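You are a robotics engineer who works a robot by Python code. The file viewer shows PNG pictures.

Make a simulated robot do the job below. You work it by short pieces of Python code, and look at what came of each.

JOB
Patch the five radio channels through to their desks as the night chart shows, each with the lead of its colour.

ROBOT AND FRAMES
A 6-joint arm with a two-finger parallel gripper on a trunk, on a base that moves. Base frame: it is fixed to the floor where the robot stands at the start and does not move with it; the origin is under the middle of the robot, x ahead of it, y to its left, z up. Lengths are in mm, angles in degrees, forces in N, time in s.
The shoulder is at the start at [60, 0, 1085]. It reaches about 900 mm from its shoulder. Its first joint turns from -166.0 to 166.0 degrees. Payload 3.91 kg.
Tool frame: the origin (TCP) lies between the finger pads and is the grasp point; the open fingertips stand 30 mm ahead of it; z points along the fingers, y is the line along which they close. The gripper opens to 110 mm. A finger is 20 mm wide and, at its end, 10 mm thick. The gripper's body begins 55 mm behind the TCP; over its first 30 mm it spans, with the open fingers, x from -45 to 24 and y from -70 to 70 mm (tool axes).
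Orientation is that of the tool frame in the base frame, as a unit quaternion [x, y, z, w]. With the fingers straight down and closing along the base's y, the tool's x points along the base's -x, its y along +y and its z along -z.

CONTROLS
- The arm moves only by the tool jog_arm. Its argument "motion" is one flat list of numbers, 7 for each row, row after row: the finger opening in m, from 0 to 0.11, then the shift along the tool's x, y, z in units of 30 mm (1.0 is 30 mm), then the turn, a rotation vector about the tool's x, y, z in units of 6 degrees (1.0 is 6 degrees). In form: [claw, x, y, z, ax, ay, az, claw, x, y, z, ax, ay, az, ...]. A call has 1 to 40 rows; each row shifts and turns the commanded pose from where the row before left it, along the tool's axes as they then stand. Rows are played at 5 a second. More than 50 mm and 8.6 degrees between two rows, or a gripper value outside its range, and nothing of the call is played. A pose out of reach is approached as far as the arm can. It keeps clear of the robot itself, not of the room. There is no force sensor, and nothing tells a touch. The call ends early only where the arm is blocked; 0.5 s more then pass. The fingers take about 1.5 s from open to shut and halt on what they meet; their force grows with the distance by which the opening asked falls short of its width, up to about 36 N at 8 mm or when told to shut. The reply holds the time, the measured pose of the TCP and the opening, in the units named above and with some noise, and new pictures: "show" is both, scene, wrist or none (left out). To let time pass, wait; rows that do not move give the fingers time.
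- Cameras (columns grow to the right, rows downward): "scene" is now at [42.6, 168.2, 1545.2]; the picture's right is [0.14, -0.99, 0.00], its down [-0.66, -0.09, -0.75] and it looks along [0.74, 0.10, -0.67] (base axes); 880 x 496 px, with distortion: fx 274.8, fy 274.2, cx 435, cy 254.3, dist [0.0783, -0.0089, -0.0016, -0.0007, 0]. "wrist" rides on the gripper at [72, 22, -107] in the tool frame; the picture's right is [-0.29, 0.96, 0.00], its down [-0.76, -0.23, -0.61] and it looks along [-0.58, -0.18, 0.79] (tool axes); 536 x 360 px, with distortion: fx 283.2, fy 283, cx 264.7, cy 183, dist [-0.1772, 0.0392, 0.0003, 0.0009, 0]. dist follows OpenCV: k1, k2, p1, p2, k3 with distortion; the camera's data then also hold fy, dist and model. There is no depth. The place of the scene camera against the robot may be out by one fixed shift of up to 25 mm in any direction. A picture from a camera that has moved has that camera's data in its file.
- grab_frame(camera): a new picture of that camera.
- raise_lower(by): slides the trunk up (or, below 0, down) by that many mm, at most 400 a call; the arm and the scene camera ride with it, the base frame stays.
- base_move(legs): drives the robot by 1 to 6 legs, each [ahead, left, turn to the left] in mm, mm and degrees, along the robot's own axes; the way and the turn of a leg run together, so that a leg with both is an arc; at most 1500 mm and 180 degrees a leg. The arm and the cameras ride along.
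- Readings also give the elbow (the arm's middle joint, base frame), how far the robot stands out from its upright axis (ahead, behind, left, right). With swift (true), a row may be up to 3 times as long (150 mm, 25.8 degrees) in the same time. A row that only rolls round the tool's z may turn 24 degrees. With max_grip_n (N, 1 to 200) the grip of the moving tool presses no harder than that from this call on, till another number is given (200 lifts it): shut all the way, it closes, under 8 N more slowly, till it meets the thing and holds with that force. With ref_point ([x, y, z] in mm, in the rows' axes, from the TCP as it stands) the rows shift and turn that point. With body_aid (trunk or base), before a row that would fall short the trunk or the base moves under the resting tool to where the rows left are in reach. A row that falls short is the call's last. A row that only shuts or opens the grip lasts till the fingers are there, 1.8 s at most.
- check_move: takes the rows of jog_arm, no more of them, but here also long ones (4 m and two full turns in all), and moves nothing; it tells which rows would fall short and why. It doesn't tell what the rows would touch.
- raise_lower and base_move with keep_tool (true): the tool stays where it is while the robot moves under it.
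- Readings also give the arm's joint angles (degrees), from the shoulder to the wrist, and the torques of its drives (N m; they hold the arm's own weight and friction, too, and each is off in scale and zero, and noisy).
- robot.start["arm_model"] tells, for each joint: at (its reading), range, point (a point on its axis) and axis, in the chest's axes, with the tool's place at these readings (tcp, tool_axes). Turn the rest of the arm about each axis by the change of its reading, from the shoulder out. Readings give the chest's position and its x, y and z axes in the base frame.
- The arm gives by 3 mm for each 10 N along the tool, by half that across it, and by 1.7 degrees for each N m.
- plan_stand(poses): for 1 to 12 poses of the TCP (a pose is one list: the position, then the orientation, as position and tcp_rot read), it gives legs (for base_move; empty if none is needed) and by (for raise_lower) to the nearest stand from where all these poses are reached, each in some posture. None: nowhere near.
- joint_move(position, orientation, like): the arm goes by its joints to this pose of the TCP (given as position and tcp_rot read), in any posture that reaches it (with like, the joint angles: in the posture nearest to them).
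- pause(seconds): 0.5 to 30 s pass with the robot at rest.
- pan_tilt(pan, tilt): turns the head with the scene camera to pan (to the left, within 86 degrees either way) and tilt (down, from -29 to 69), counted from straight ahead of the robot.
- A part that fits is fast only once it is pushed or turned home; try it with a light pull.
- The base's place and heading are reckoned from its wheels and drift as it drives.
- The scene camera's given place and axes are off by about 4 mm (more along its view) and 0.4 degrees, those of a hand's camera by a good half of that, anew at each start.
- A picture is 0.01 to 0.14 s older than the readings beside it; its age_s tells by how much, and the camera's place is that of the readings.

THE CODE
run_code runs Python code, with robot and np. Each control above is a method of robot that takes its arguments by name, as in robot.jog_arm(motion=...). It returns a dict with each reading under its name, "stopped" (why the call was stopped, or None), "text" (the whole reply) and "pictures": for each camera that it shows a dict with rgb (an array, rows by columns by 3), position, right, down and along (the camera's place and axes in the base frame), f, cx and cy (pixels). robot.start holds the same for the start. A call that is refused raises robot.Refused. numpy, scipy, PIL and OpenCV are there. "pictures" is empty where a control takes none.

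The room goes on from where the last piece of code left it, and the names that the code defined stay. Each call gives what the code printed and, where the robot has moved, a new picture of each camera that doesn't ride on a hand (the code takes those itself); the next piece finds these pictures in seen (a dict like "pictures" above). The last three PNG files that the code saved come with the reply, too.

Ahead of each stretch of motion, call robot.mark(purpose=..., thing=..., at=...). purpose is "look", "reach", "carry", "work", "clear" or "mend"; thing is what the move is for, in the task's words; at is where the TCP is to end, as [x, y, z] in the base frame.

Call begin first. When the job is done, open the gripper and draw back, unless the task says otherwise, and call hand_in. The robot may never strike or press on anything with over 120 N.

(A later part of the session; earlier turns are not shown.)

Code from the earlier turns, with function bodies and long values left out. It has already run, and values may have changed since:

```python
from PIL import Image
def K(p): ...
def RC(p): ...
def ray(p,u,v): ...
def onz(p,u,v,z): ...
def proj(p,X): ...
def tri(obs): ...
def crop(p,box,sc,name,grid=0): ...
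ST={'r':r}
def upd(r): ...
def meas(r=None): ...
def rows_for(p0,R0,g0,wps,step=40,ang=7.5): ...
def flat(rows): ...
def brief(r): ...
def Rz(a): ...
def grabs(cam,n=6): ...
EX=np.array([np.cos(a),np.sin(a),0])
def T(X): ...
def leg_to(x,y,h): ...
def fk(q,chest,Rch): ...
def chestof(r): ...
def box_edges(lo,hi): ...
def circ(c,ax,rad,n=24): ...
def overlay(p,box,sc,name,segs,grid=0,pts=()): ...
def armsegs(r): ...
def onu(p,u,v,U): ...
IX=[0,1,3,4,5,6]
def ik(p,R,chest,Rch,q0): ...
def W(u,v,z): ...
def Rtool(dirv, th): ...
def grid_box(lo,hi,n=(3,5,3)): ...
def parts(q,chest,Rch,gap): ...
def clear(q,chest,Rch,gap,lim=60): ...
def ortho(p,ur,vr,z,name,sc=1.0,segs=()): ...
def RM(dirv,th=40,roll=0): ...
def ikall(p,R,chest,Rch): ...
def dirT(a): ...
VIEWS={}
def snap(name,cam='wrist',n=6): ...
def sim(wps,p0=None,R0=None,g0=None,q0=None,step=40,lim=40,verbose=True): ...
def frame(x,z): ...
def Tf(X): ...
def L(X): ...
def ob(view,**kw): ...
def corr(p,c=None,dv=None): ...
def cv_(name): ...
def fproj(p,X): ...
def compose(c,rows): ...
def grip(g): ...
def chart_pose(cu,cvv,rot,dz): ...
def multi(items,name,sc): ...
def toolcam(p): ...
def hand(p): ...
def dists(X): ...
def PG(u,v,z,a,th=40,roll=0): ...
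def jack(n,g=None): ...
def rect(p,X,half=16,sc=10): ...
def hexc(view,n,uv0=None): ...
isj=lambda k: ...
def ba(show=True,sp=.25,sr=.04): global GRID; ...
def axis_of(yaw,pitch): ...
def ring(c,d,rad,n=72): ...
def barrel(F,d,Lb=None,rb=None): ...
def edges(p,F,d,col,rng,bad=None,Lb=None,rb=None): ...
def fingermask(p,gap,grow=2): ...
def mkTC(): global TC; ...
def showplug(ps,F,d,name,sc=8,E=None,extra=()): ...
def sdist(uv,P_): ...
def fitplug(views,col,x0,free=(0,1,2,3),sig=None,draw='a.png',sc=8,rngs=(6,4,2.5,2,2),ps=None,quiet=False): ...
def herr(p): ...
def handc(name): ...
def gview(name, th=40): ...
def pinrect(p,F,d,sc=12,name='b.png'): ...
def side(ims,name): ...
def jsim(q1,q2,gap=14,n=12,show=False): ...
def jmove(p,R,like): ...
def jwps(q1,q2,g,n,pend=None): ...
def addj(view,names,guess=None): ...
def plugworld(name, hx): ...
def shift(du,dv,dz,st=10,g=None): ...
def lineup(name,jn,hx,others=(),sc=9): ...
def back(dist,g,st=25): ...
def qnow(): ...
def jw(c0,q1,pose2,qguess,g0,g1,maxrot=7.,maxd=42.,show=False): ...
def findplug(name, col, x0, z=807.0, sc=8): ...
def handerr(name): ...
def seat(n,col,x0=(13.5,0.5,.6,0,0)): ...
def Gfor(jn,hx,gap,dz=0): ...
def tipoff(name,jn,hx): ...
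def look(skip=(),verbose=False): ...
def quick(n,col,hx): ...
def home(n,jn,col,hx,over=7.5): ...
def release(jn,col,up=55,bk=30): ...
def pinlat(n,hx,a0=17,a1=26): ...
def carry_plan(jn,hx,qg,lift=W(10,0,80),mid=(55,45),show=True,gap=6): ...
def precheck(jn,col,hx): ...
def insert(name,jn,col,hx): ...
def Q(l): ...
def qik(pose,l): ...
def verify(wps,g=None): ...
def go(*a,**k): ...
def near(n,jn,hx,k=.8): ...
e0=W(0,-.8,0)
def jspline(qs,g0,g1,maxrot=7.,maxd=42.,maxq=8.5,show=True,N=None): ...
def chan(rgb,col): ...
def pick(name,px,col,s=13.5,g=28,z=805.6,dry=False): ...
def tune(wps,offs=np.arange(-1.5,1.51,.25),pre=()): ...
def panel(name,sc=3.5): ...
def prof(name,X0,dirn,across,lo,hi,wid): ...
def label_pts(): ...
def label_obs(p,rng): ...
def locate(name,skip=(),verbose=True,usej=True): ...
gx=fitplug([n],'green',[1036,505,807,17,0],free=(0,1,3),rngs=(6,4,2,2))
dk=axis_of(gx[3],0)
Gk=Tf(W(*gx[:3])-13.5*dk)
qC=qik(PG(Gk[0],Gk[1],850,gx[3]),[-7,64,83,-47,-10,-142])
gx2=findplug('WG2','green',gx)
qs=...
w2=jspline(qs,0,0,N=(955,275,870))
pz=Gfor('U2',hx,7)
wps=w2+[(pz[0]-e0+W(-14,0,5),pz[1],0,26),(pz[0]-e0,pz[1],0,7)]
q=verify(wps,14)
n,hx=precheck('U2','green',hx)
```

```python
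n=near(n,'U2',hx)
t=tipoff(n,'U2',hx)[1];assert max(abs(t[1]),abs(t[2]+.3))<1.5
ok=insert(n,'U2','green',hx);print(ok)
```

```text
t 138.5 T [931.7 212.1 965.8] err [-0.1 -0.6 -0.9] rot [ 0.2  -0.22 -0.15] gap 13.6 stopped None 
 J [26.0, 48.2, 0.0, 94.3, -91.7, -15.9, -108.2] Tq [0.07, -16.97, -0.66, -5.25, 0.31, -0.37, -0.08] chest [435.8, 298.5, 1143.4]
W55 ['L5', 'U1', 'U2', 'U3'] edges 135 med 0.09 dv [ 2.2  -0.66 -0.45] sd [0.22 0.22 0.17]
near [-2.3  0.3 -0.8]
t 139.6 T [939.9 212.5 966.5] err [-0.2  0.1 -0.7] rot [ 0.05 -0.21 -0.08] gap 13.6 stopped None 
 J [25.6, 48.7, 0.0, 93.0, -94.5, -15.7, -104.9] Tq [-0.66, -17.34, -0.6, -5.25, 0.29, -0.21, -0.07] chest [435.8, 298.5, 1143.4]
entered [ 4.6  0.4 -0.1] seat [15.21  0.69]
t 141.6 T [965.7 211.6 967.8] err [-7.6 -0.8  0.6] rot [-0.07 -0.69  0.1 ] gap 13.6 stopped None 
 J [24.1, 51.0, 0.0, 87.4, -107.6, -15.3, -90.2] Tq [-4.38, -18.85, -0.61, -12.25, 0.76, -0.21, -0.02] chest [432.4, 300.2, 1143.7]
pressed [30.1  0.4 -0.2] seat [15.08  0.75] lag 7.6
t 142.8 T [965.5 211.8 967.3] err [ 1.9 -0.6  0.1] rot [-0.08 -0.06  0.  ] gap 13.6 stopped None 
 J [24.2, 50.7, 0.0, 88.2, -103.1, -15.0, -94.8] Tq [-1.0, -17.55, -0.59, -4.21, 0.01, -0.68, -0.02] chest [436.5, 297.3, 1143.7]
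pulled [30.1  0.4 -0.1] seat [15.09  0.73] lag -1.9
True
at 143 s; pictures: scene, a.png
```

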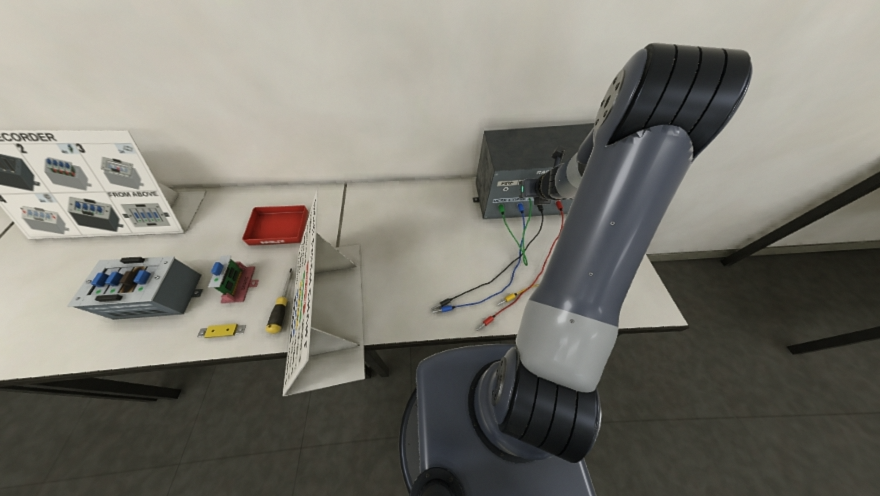

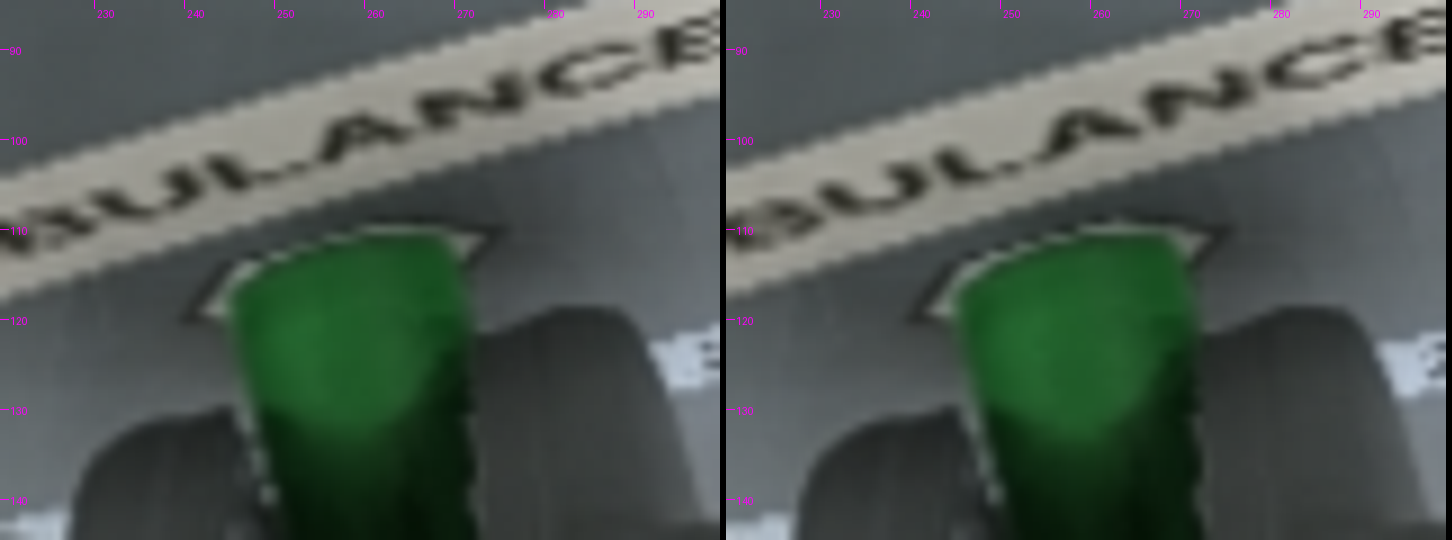

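```python
release('U2','green',55,35)
n=look(verbose=True);crop(VIEWS[n],(0,0,536,360),2,'b.png',20)
snap('SB','scene',10);ortho(cv_('SB'),(560,1080),(100,640),807,'a.png',2.2)
rx=fitplug(['SB'],'red',[618,381,807,127,0],free=(0,1,3),rngs=(3,2,2),draw=None)
def behind(px,s=13.5): return Tf(W(*px[:3])-s*axis_of(px[3],0))
Gk=behind(rx)
qC=qik(PG(Gk[0],Gk[1],852,rx[3]),[26,58,108,22,50,6]);print(qnow()[IX].round(),qC[IX].round())
wps=jspline([qnow(),Q([24,36,110,-88,12,-80]),Q([23,43,112,-38,38,-42]),qC],30,28,maxrot=7.8)
verify(wps)
```

```text
t 144.6 T [ 928.1  213.7 1021.9] err [-0.6  1.3 -0.3] rot [-0.08 -0.06  0.  ] gap 29.7 stopped None 
 J [26.0, 40.7, 0.0, 94.9, -114.1, -17.3, -84.7] Tq [-0.07, -15.69, -0.45, -6.14, 0.15, -0.02, 0.04] chest [436.0, 297.7, 1143.8]
W59 ['L5', 'U1', 'U3', 'U4', 'U5'] edges 137 med 0.1 dv [ 1.02 -1.43 -0.26] sd [0.3  0.27 0.24]
red [619.67, 378.74, 807.0, 124.75, 0.0, 30.0, 7.0] n [29] rms 0.38
[  26.   40.   95. -114.  -18.  -85.] [ 27.  57. 109.  23.  52.   8.]
   [918. 196. 990.] dir -11 pitch -1 [  25.   38.  101. -107.   -8.  -85.] 
   [873. 179. 978.] dir -25 pitch -3 [ 25.  37. 107. -98.   3. -83.] 
   [833. 161. 969.] dir -40 pitch -5 [ 24.  36. 110. -88.  12. -80.] 
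   [803. 149. 960.] dir -55 pitch -6 [ 24.  36. 111. -78.  19. -76.] 
   [773. 146. 948.] dir -70 pitch -9 [ 23.  37. 111. -70.  24. -69.] 
   [744. 151. 933.] dir -85 pitch -11 [ 23.  39. 112. -61.  28. -62.] 
   [716. 161. 920.] dir -99 pitch -14 [ 23.  40. 112. -53.  32. -55.] 
   [689. 176. 906.] dir -115 pitch -16 [ 23.  42. 112. -45.  36. -48.] 
   [666. 197. 895.] dir -130 pitch -17 [ 23.  43. 112. -36.  39. -41.] 
   [646. 220. 886.] dir -146 pitch -17 [ 23.  45. 112. -28.  41. -34.] 
   [629. 246. 878.] dir -161 pitch -16 [ 24.  47. 112. -19.  44. -27.] 
   [618. 272. 871.] dir -177 pitch -14 [ 24.  49. 111. -11.  46. -20.] 
   [611. 299. 866.] dir 168 pitch -11 [ 25.  51. 111.  -2.  48. -13.] 
   [611. 325. 862.] dir 154 pitch -7 [ 25.  53. 111.   6.  50.  -6.] 
   [616. 348. 857.] dir 139 pitch -3 [ 26.  55. 110.  15.  51.   1.] 
   [627. 368. 852.] dir 125 pitch 0 [ 27.  57. 109.  23.  52.   8.] 
rows 32 {'fing-table': 46} J5 near 0 [np.float64(-7.6), np.float64(-3.1), np.float64(2.8), np.float64(7.7)]
rows 61 maxstep 15.8 err 0.0 end [ 27.  57. 109.  23.  52.   8.] min [  23.   36.   95. -114.  -18.  -85.] max [ 27.  57. 112.  23.  52.   8.] {}
at 145 s; pictures: scene, b.png, a.png
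```

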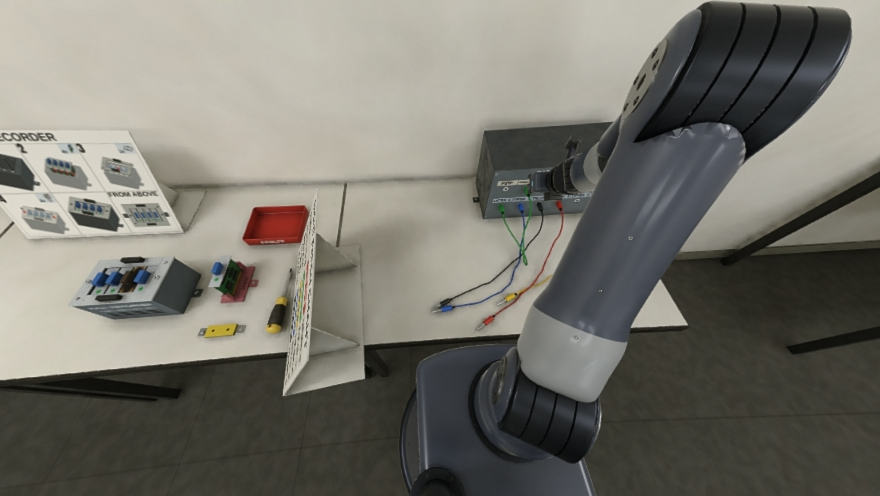

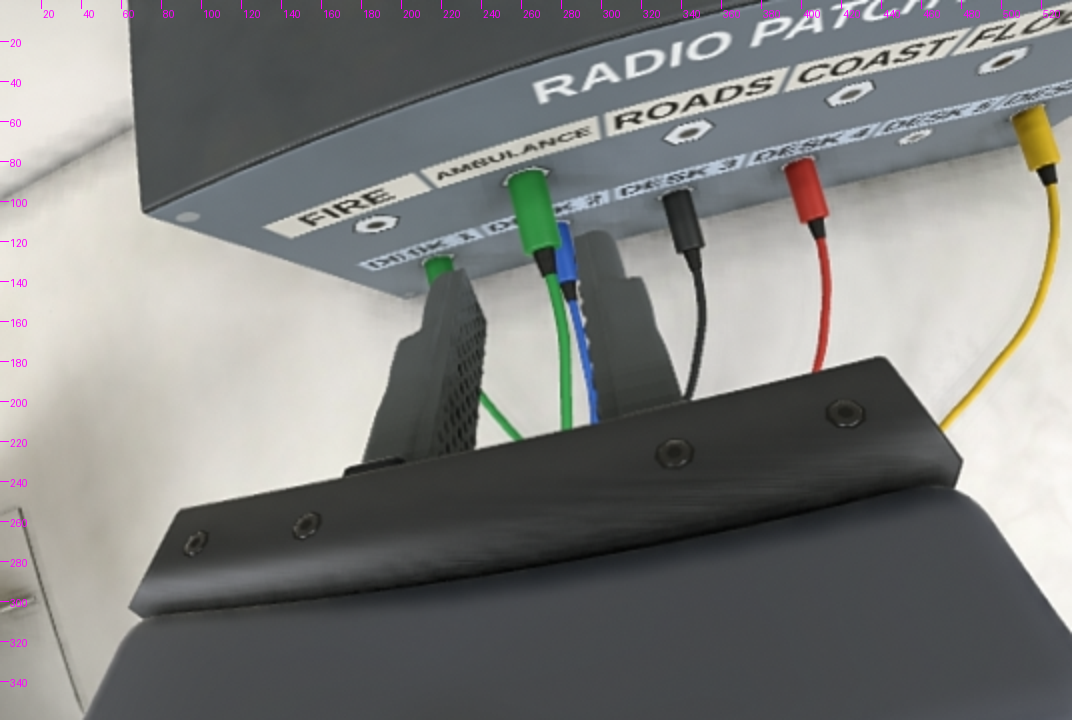

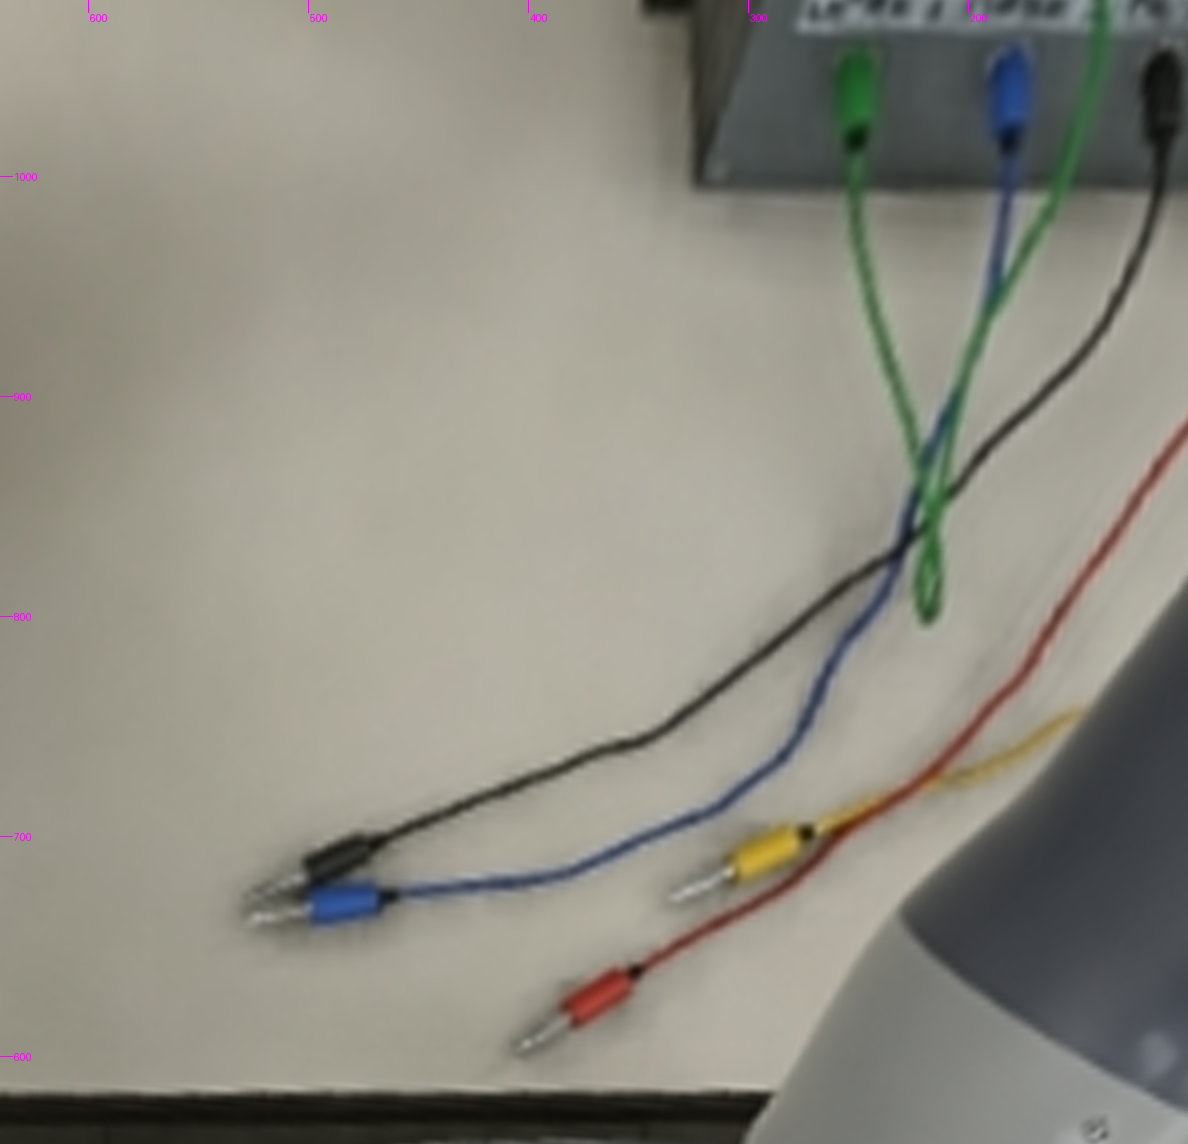

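```python
import inspect
print(ST, qnow())
```

```text
{'r': {'stopped': None, 'text': "t: 144.6\nposition: [952.2, -17.2, 1021.9]\ntcp_rot: [0.933, -0.114, 0.339, 0.042]\nfinger_gap: 29.7\njoint angles: [26.0, 40.7, 0.0, 94.9, -114.1, -17.3, -84.7]\njoint torques: [-0.07, -15.69, -0.45, -6.14, 0.15, -0.02, 0.04]\nelbow: [659.0, 145.4, 1441.6]\njoints allow a turn about the tool's z of: [250.0, -90.0]\ntrunk travel left (down, up): [-584.0, 6.0]\nrobot x, y, heading: [430.9, 299.6, -12.9]\nstands out: [604.0, 296.0, 296.0, 296.0]\nchest position: [436.0, 297.7, 1143.8]\nchest axes: [[0.9736, -0.2282, -0.0008], [0.2282, 0.9736, 0.0], [0.0008, -0.0002, 1.0]]\nhead pan, tilt: [-4.9, 58.1]", 't': 144.6, 'position': [952.2, -17.2, 1021.9], 'tcp_rot': [0.933, -0.114, 0.339, 0.042], 'finger_gap': 29.7, 'joint angles': [26.0, 40.7, 0.0, 94.9, -114.1, -17.3, -84.7], 'joint torques': [-0.07, -15.69, -0.45, -6.14, 0.15, -0.02, 0.04], 'elbow': [659.0, 145.4, 1441.6], "joints allow a turn about the tool's z of": [250.0, -90.0], 'trunk travel left (down, up)': [-584.0, 6.0], 'robot x, y, heading': [430.9, 299.6, -12.9], 'stands out': [604.0, 296.0, 296.0, 296.0], 'chest position': [436.0, 297.7, 1143.8], 'chest axes': [[0.9736, -0.2282, -0.0008], [0.2282, 0.9736, 0.0], [0.0008, -0.0002, 1.0]], 'head pan, tilt': [-4.9, 58.1], 'pictures': {}}, 'g': 30.0, 'cmd': (array([ 952.48988806,  -18.5835128 , 1022.18593464]), Rotation.from_matrix(array([[ 7.43611967e-01, -2.40228042e-01,  6.23964527e-01],
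                            [-1.84025357e-01, -9.70716482e-01, -1.54415609e-01],
                            [ 6.42787610e-01,  9.71445147e-17, -7.66044443e-01]])))} [  26.11111543   40.42610778    0.           95.14331339 -113.70606595
  -17.50902949  -85.27735459]
at 145 s; pictures: none, as the robot has not moved
```

```python
print(rx)
qC=qik(PG(*behind(rx)[:2],852,rx[3]),[26,58,108,22,50,6]);print(qC.round())
wps=jspline([qnow(),Q([24,36,110,-88,12,-80]),Q([23,43,112,-38,38,-42]),qC],30,28)
print(len(rows_for(*ST['cmd'],ST['g'],wps)))
snap('S90','scene',2)
Image.fromarray(VIEWS['S90']['rgb'].astype('uint8')).resize((1760,992),Image.LANCZOS).save('a.png')
```

```text
[619.67241845 378.74245198 807.         124.74971639   0.
  30.           7.        ]
[ 27.  57.   0. 109.  23.  52.   8.]
   [917. 196. 990.] dir -11 pitch -1 [  25.   38.  101. -106.   -7.  -85.] 
   [875. 179. 978.] dir -25 pitch -3 [ 25.  37. 107. -98.   3. -83.] 
   [836. 163. 969.] dir -38 pitch -5 [ 24.  36. 110. -89.  11. -80.] 
   [810. 151. 963.] dir -52 pitch -6 [ 24.  36. 111. -80.  17. -77.] 
   [782. 146. 952.] dir -65 pitch -8 [ 24.  37. 111. -72.  22. -71.] 
   [756. 148. 939.] dir -78 pitch -10 [ 23.  38. 111. -65.  27. -65.] 
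   [730. 155. 926.] dir -92 pitch -13 [ 23.  39. 112. -57.  30. -59.] 
   [705. 167. 914.] dir -106 pitch -15 [ 23.  41. 112. -50.  34. -52.] 
   [682. 182. 903.] dir -119 pitch -16 [ 23.  42. 112. -42.  36. -46.] 
   [661. 202. 893.] dir -134 pitch -17 [ 23.  44. 112. -35.  39. -39.] 
   [644. 223. 884.] dir -148 pitch -17 [ 23.  45. 112. -27.  42. -33.] 
   [629. 246. 877.] dir -162 pitch -16 [ 24.  47. 112. -19.  44. -27.] 
   [618. 270. 872.] dir -176 pitch -14 [ 24.  48. 112. -11.  46. -20.] 
   [612. 295. 867.] dir 171 pitch -11 [ 25.  50. 111.  -3.  48. -14.] 
   [610. 318. 863.] dir 157 pitch -8 [ 25.  52. 111.   4.  49.  -8.] 
   [614. 340. 859.] dir 144 pitch -5 [ 26.  54. 110.  12.  51.  -1.] 
   [622. 359. 854.] dir 131 pitch -1 [ 27.  56. 110.  19.  52.   5.] 
   [627. 368. 852.] dir 125 pitch 0 [ 27.  57. 109.  23.  52.   8.] 
rows 35 {'fing-table': 46} J5 near 0 [np.float64(-7.4), np.float64(-2.8), np.float64(2.5), np.float64(7.0)]
35
at 145 s; pictures: a.png
```

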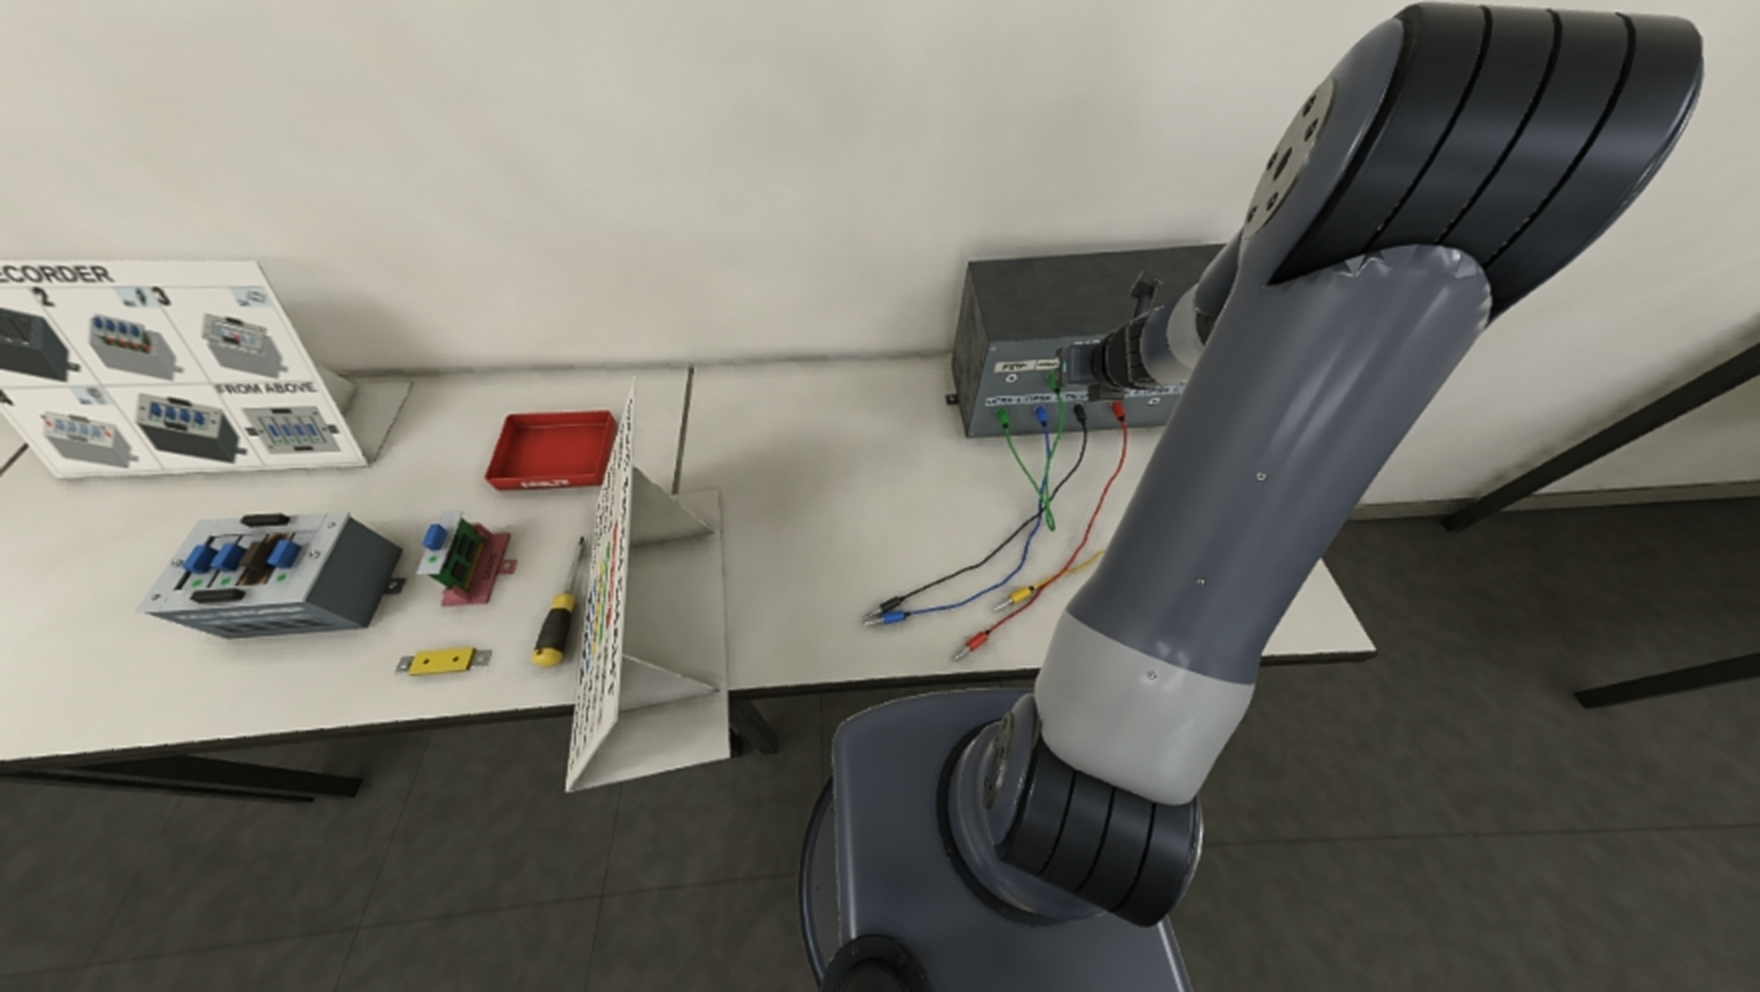

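```python
w3=tune(wps)
verify(w3)
robot.mark(purpose='reach',thing='loose plug of the red lead',at=L(PG(*behind(rx)[:2],805.6,rx[3])[0]))
r=go(w3);print(r['joint angles'])
snap('Wr2');px=findplug('Wr2','red',rx);print(px)
crop(VIEWS['Wr2'],(0,0,536,360),2,'b.png',20)
```

```text
-1.50- -1.25- -1.00- -0.75+ -0.50+ -0.25+ 0.00- 0.25- 0.50- 0.75- 1.00- 1.25- 1.50-
offset -0.5 width 3
rows 35 maxstep 22.4 err 0.0 end [ 27.  57. 109.  23.  52.   8.] min [  23.   36.   95. -114.  -18.  -94.] max [ 27.  57. 112.  23.  52.   8.] {}
every row is in reach
t 152.1 T [637.7 351.9 876. ] err [-0.7  0.1  1. ] rot [0.36 0.19 0.33] gap 27.7 stopped None 
 J [27.4, 57.3, 0.0, 109.0, 22.6, 52.6, 8.8] Tq [0.15, -14.63, -0.58, -0.19, 0.09, 0.75, 0.05] chest [435.3, 298.3, 1144.6]
[27.4, 57.3, 0.0, 109.0, 22.6, 52.6, 8.8]
red [617.19, 384.06, 807.0, 122.59, 0.0, 30.0, 7.0] n [62] rms 0.23
[617.19143083 384.05675884 807.         122.59403607   0.
  30.           7.        ]
at 152 s; pictures: scene, a.png, b.png
```

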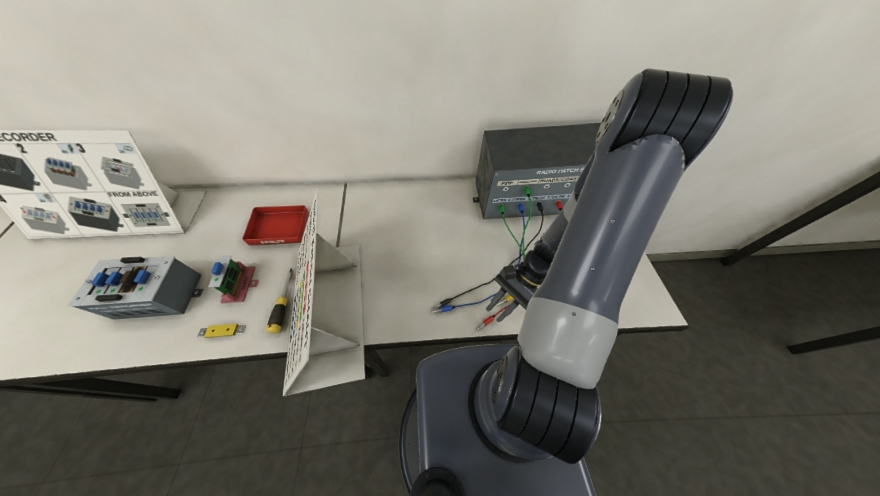

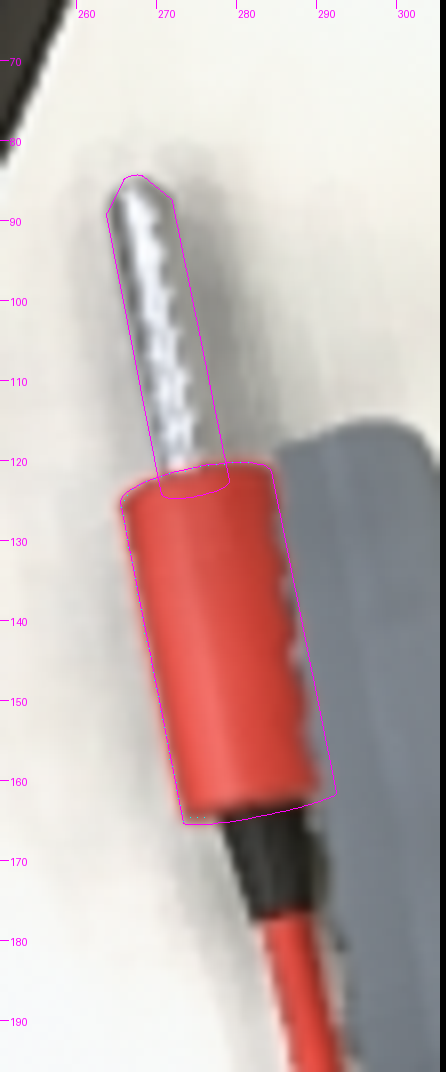

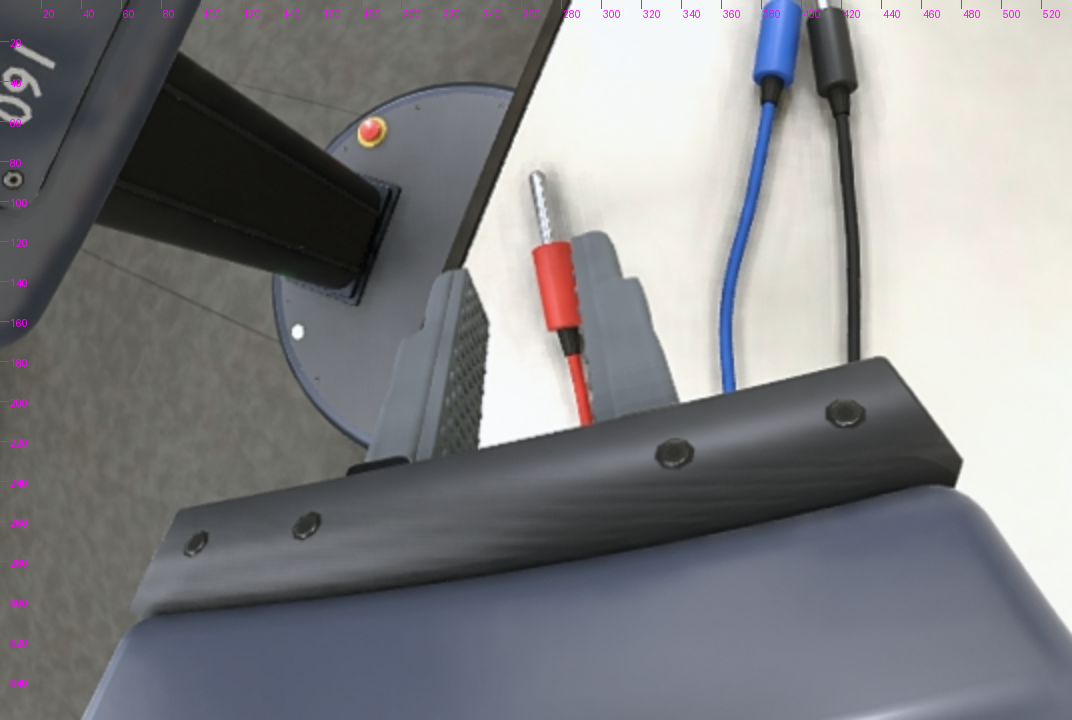

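```python
hx=pick('Wr2',px,'red');print(hx)
qa=qik(PG(660,372,880,112),[26,58,108,30,48,10]);print(qa.round())
qb=qik(PG(750,350,965,70),[20,45,110,60,35,25]);print(qb.round())
qe=qik(Gfor('U1',hx,45,25),[20,37,109,108,13,56]);print(qe.round())
w2=jspline([qnow(),qa,qb,qe],0,0,N=(955,83,870))
pz=Gfor('U1',hx,7);wps=w2+[(pz[0]-e0+W(-14,0,5),pz[1],0,26),(pz[0]-e0,pz[1],0,7)]
verify(wps,14)
```

```text
t 154.3 T [635.4 357.2 829.5] err [-0.4 -0.3  1.9] rot [ 0.05 -0.03  0.08] gap 13.5 stopped None 
 J [27.6, 65.3, 0.0, 107.4, 27.0, 46.4, 5.2] Tq [-0.13, -15.01, -0.7, 0.66, -0.03, 0.66, 0.0] chest [435.4, 298.2, 1144.6]
G [623.  372.2 807.2] wanted [624.5 372.7 807. ]
red [13.08, 0.87, 0.6, 0.0, 0.0, 30.0, 7.0] n [36] rms 0.21
[13.0798031   0.86621253  0.6         0.          0.         30.
  7.        ]
[ 29.  53.   0. 109.  30.  55.  14.]
[ 34.  38.   0. 112.  51.  54.  37.]
[ 20.  39.   0. 107. 111.  13.  54.]
   [657. 373. 877.] dir 113 pitch 0 [ 29.  53. 109.  30.  55.  13.] 416
   [689. 363. 910.] dir 100 pitch -3 [ 31.  46. 110.  35.  55.  22.] 389
   [716. 355. 938.] dir 86 pitch -3 [ 32.  41. 111.  41.  54.  29.] 369
   [743. 350. 962.] dir 73 pitch -1 [ 34.  38. 112.  49.  54.  36.] 353
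   [776. 349. 973.] dir 60 pitch 3 [ 34.  38. 112.  59.  52.  41.] 337
   [811. 338. 979.] dir 47 pitch 5 [ 33.  38. 112.  69.  48.  46.] 312
   [846. 319. 981.] dir 33 pitch 5 [ 31.  38. 111.  80.  41.  49.] 282
   [877. 296. 979.] dir 20 pitch 4 [ 28.  38. 110.  91.  32.  52.] 252
   [901. 278. 973.] dir 6 pitch 2 [ 23.  39. 108. 104.  20.  54.] 227
   [910. 274. 969.] dir 0 pitch 0 [ 20.  39. 107. 111.  13.  54.] 220
rows 19 {'fing-table': 37} J5 near 0 []
rows 24 maxstep 7.1 err 0.0 end [ 18.  46. 100. 112.  12.  54.] min [ 18.  38. 100.  27.  12.   5.] max [ 34.  66. 112. 115.  55.  54.] {'fing-table': 37}
every row is in reach
at 154 s; pictures: scene, a.png
```

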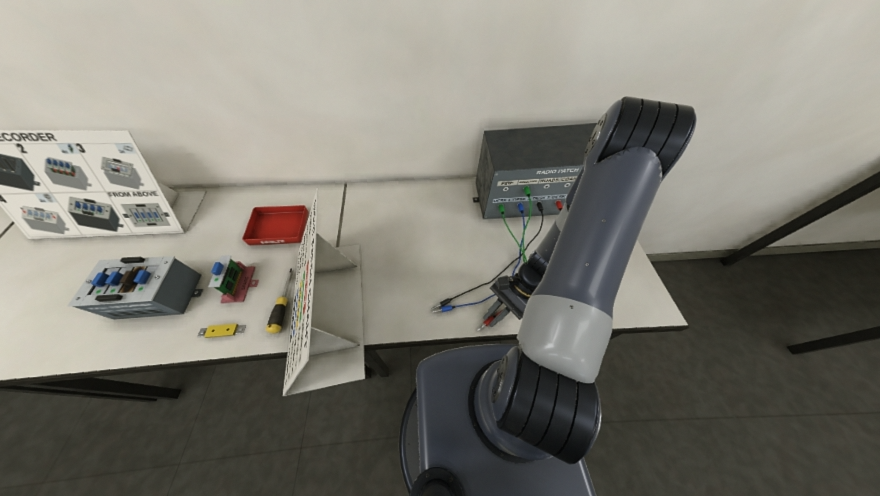

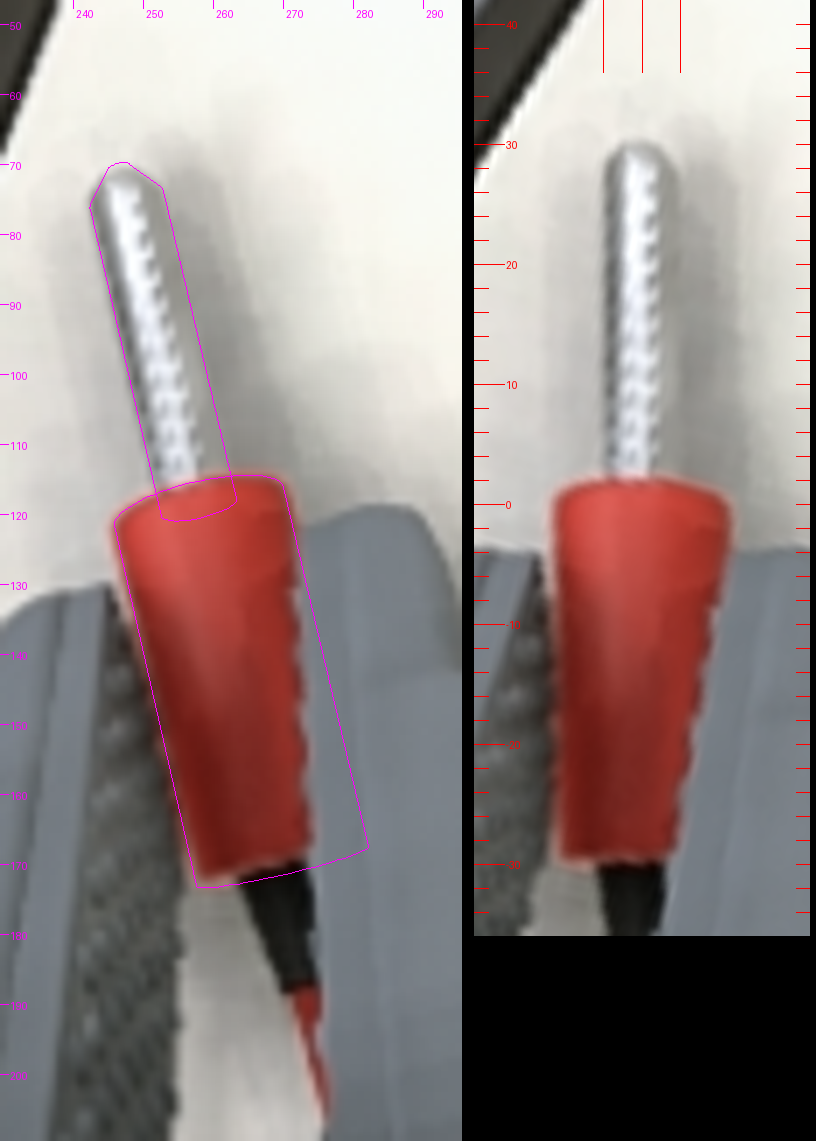

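```python
robot.mark(purpose='carry',thing='red plug to the FIRE jack',at=L(wps[-1][0]))
r=go(wps)
n,hx=precheck('U1','red',hx)
```

```text
t 159.4 T [929.9 274.6 966.3] err [ 1.  -0.5 -0.7] rot [ 0.17 -0.08 -0.03] gap 13.5 stopped None 
 J [18.1, 46.0, 0.0, 99.5, 110.5, 11.9, 55.6] Tq [0.36, -16.34, -0.74, -4.55, 0.22, 0.47, -0.07] chest [435.6, 298.3, 1144.6]
W60 ['U1'] edges 90 med 0.1 dv [0.34 1.04 0.2 ] sd [0.28 0.32 0.3 ]
seat [13.    0.81  0.6   1.09] pinlat 1.2 tip-jack [-6.9  0.5 -0.1]
at 159 s; pictures: scene, a.png, b.png
```

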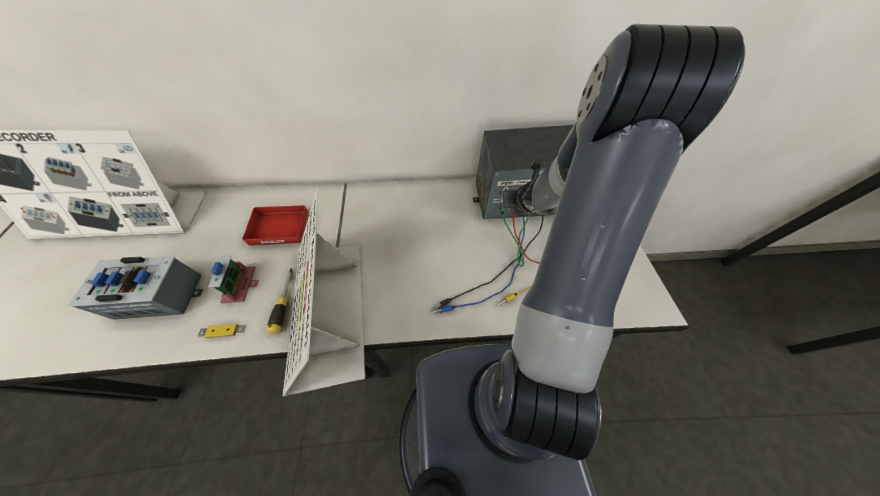

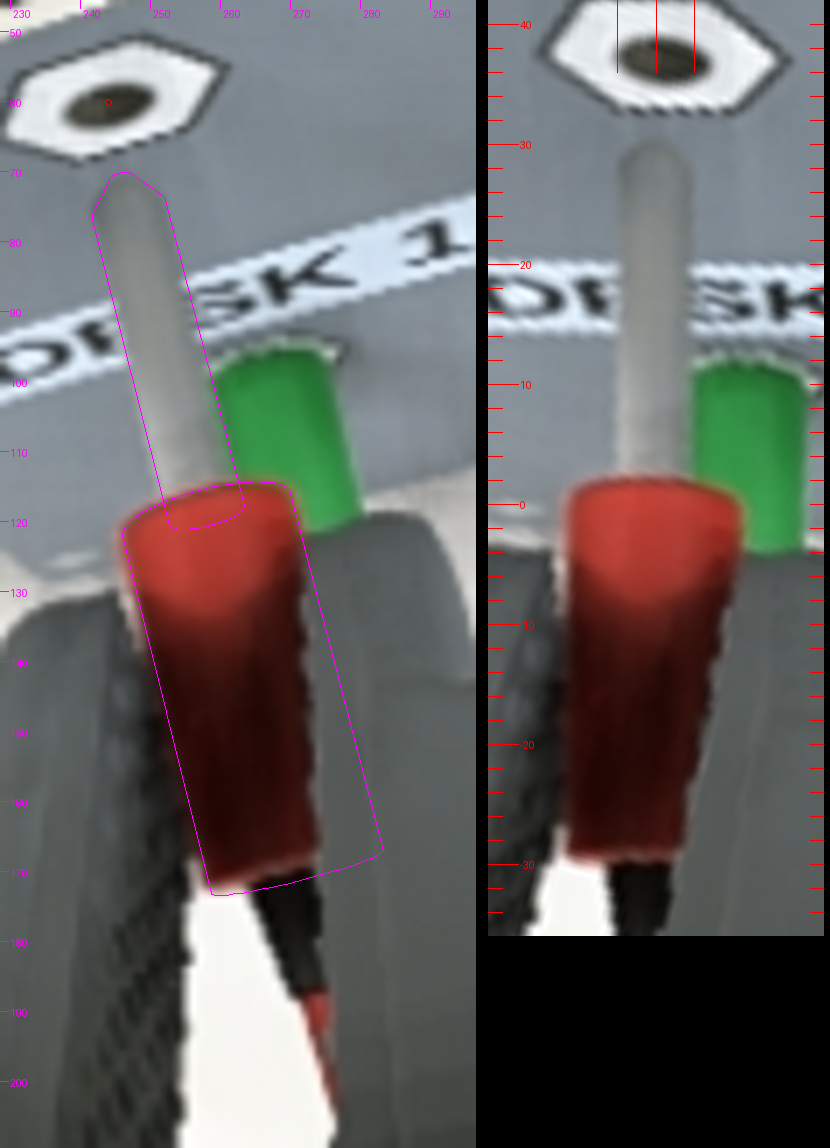

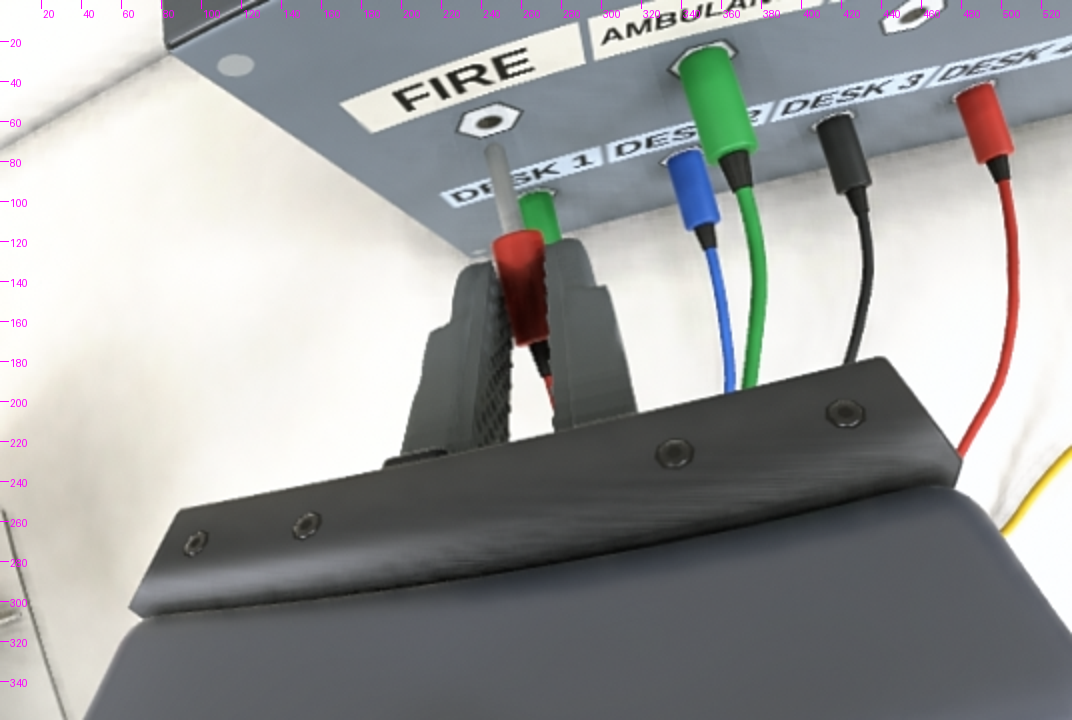

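```python
n=near(n,'U1',hx)
ok=insert(n,'U1','red',hx);print(ok)
```

```text
t 161.2 T [941.  277.1 967.5] err [-0.7  1.3  0.8] rot [ 0.2  -0.06 -0.  ] gap 13.5 stopped None 
 J [17.1, 46.9, 0.0, 97.4, 108.5, 10.4, 59.3] Tq [-0.64, -16.03, -0.7, -4.76, 0.17, 0.55, -0.07] chest [435.4, 298.3, 1144.6]
entered [ 4.7  0.2 -0.1] seat [13.    0.86]
t 163.3 T [968.1 275.8 967.6] err [-6.7 -0.   0.9] rot [ 0.3  -0.58 -0.12] gap 13.5 stopped None 
 J [16.2, 49.2, 0.0, 91.6, 86.2, 9.4, 82.5] Tq [-2.01, -19.06, -0.63, -12.44, 0.66, 0.21, -0.01] chest [433.5, 299.5, 1143.9]
pressed [30.2  0.2 -0.2] seat [12.85  0.89] lag 6.7
t 164.1 T [967.9 275.9 967.2] err [1.8 0.  0.5] rot [ 0.38 -0.07 -0.18] gap 13.5 stopped None 
 J [16.4, 49.0, 0.0, 92.4, 92.9, 9.6, 75.7] Tq [1.28, -16.96, -0.65, -4.29, -0.02, -0.2, 0.09] chest [436.2, 298.4, 1144.5]
pulled [30.1  0.2 -0. ] seat [12.88  0.87] lag -1.8
True
at 164 s; pictures: scene, a.png
```

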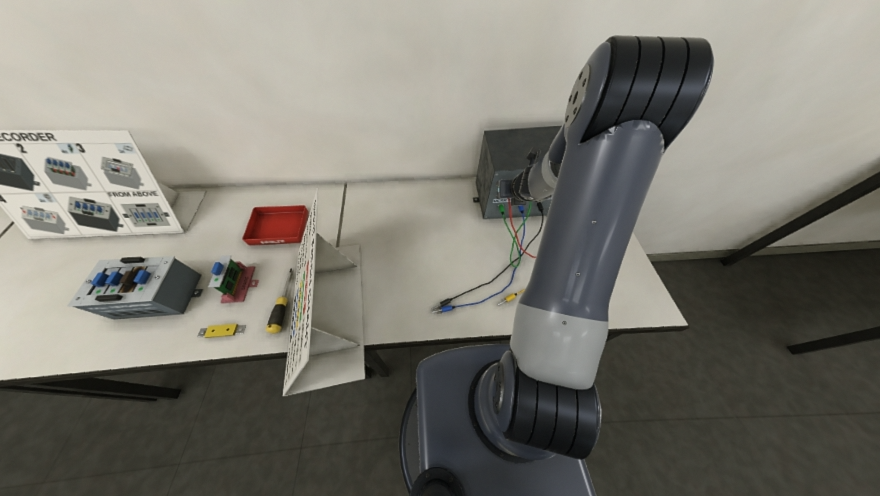

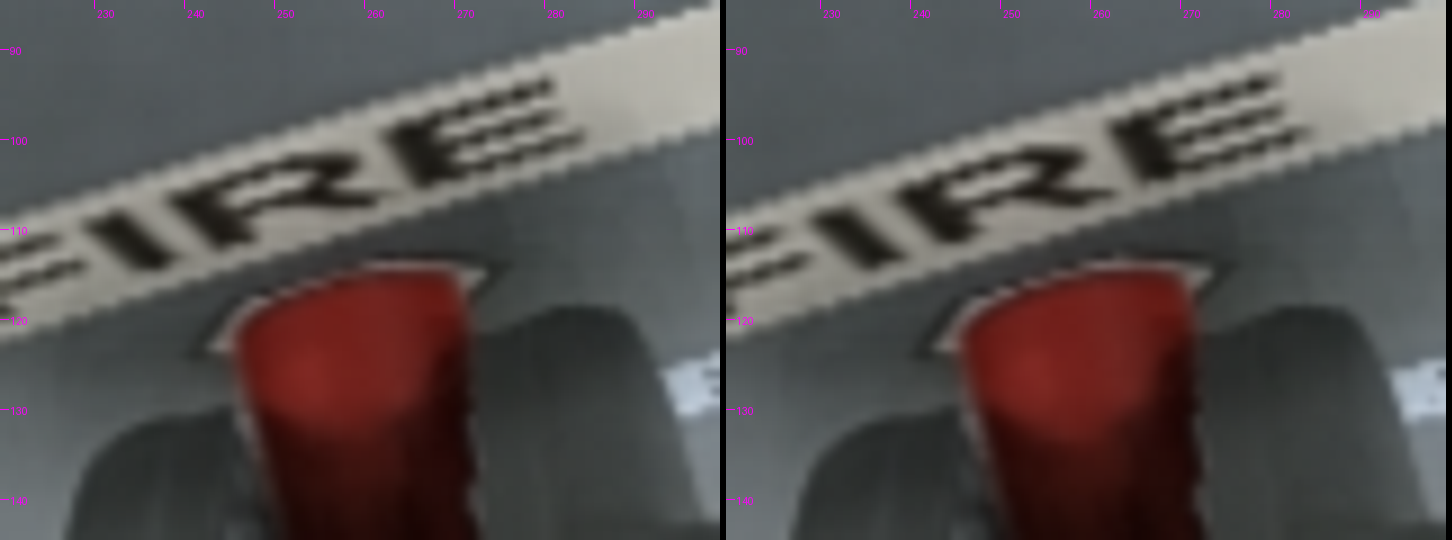

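```python
snap('S91','scene',8)
ortho(cv_('S91'),(580,1000),(60,580),807,'b.png',2.2)
yx=findplug('S91','yellow',[688,307,807,118]);print(yx)
p,R=ST['cmd']
rel=[(p+1.5*EX,R,30),(p+1.5*EX,R,30),(p+1.5*EX,R,30),(p+W(-35,0,55),R,30,22)]
q1=verify(rel);print(q1.round())
```

```text
yellow [686.97, 302.23, 807.0, 116.81, 0.0, 30.0, 7.0] n [27] rms 0.41
[686.96618236 302.22921893 807.         116.81363871   0.
  30.           7.        ]
rows 7 maxstep 5.9 err 0.0 end [18. 38. 99. 73. 11. 95.] min [16. 38. 92. 73.  9. 73.] max [18. 49. 99. 95. 11. 95.] {'fing-bay': 3}
every row is in reach
[18. 38.  0. 99. 73. 11. 95.]
at 164 s; pictures: scene, b.png, a.png
```

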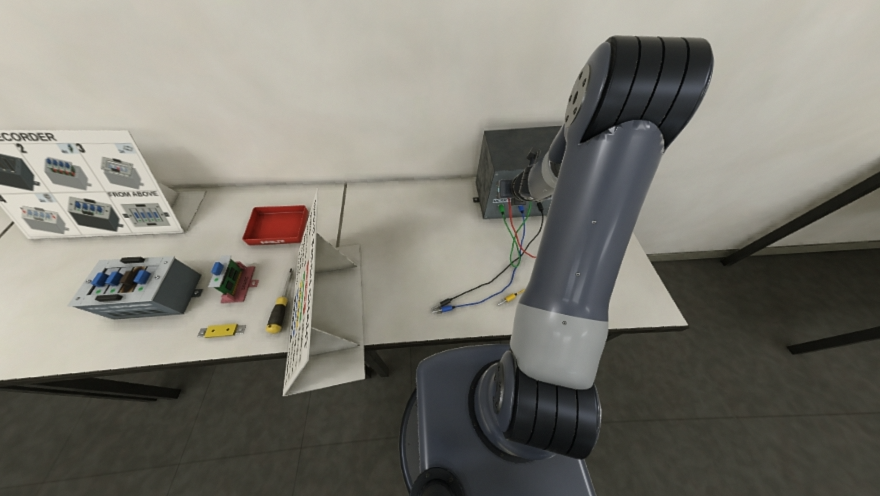

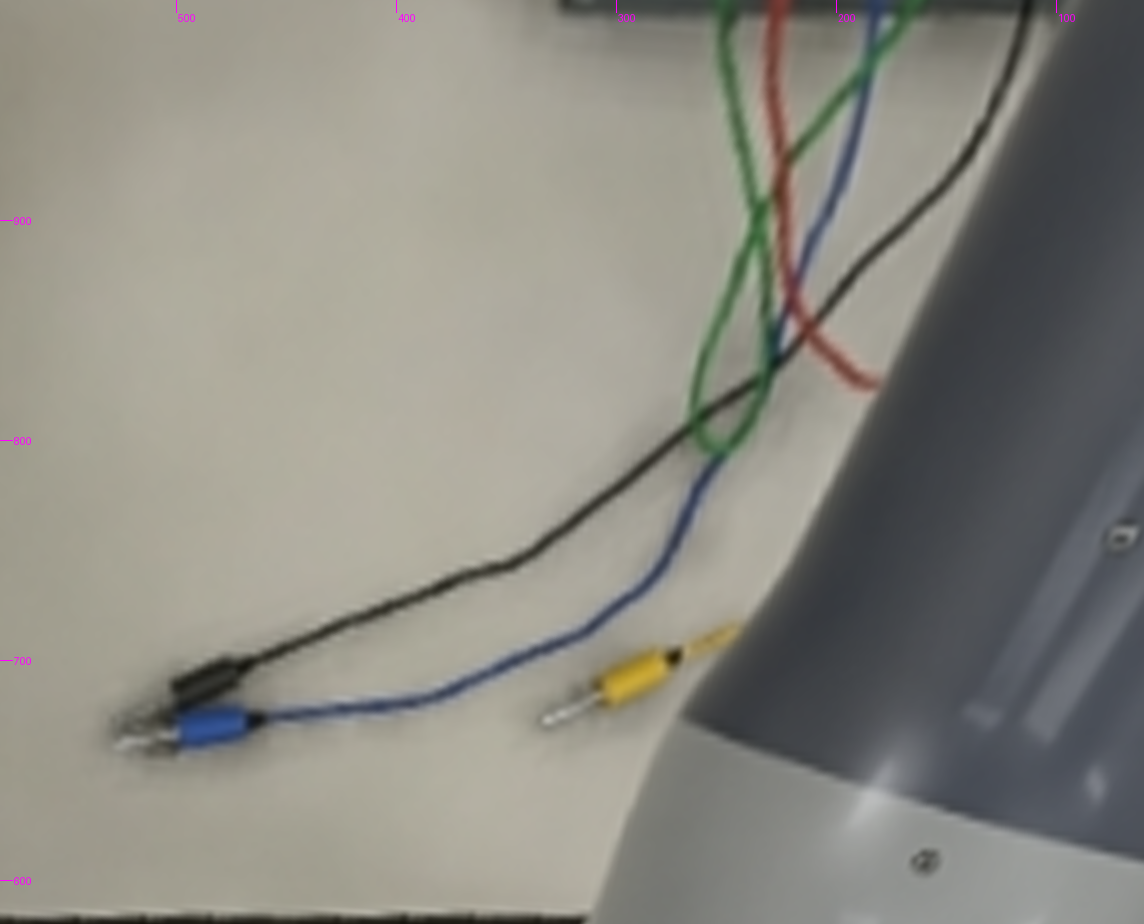

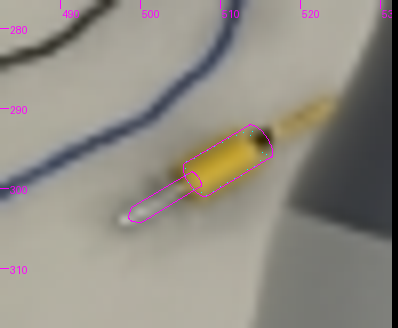

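```python
qC=qik(PG(*behind(yx)[:2],852,yx[3]),[34,60,92,21,60,12]);print(qC.round())
qb=qik(PG(800,320,975,55),[34,38,112,55,50,40]);print(qb.round())
w2=jspline([q1,qb,qC],30,25)
verify(rel+w2)
```

```text
[35. 61.  0. 93. 20. 64. 14.]
[ 34.  38.   0. 108.  57.  50.  47.]
   [898. 284. 976.] dir 11 pitch -4 [ 24.  38. 104.  72.  23.  82.] 
   [859. 294. 970.] dir 25 pitch -3 [ 29.  38. 107.  68.  33.  71.] 
   [830. 305. 972.] dir 38 pitch -2 [ 32.  38. 108.  64.  42.  60.] 
   [807. 316. 974.] dir 51 pitch 0 [ 34.  38. 108.  59.  48.  50.] 
   [786. 326. 971.] dir 64 pitch 0 [ 34.  39. 108.  54.  53.  41.] 
   [764. 328. 950.] dir 77 pitch -1 [ 35.  43. 105.  46.  57.  33.] 
   [741. 322. 921.] dir 90 pitch -1 [ 35.  48. 102.  38.  60.  26.] 
   [717. 310. 888.] dir 104 pitch -1 [35. 54. 98. 29. 62. 20.] 
   [693. 290. 852.] dir 117 pitch 0 [35. 61. 93. 20. 64. 14.] 
rows 18 {'fing-table': 46} J5 near 0 []
rows 25 maxstep 6.3 err 0.0 end [35. 61. 93. 20. 64. 14.] min [16. 38. 92. 20.  9. 14.] max [ 35.  61. 108.  95.  64.  95.] {'fing-bay': 3}
every row is in reach
at 164 s; pictures: scene
```

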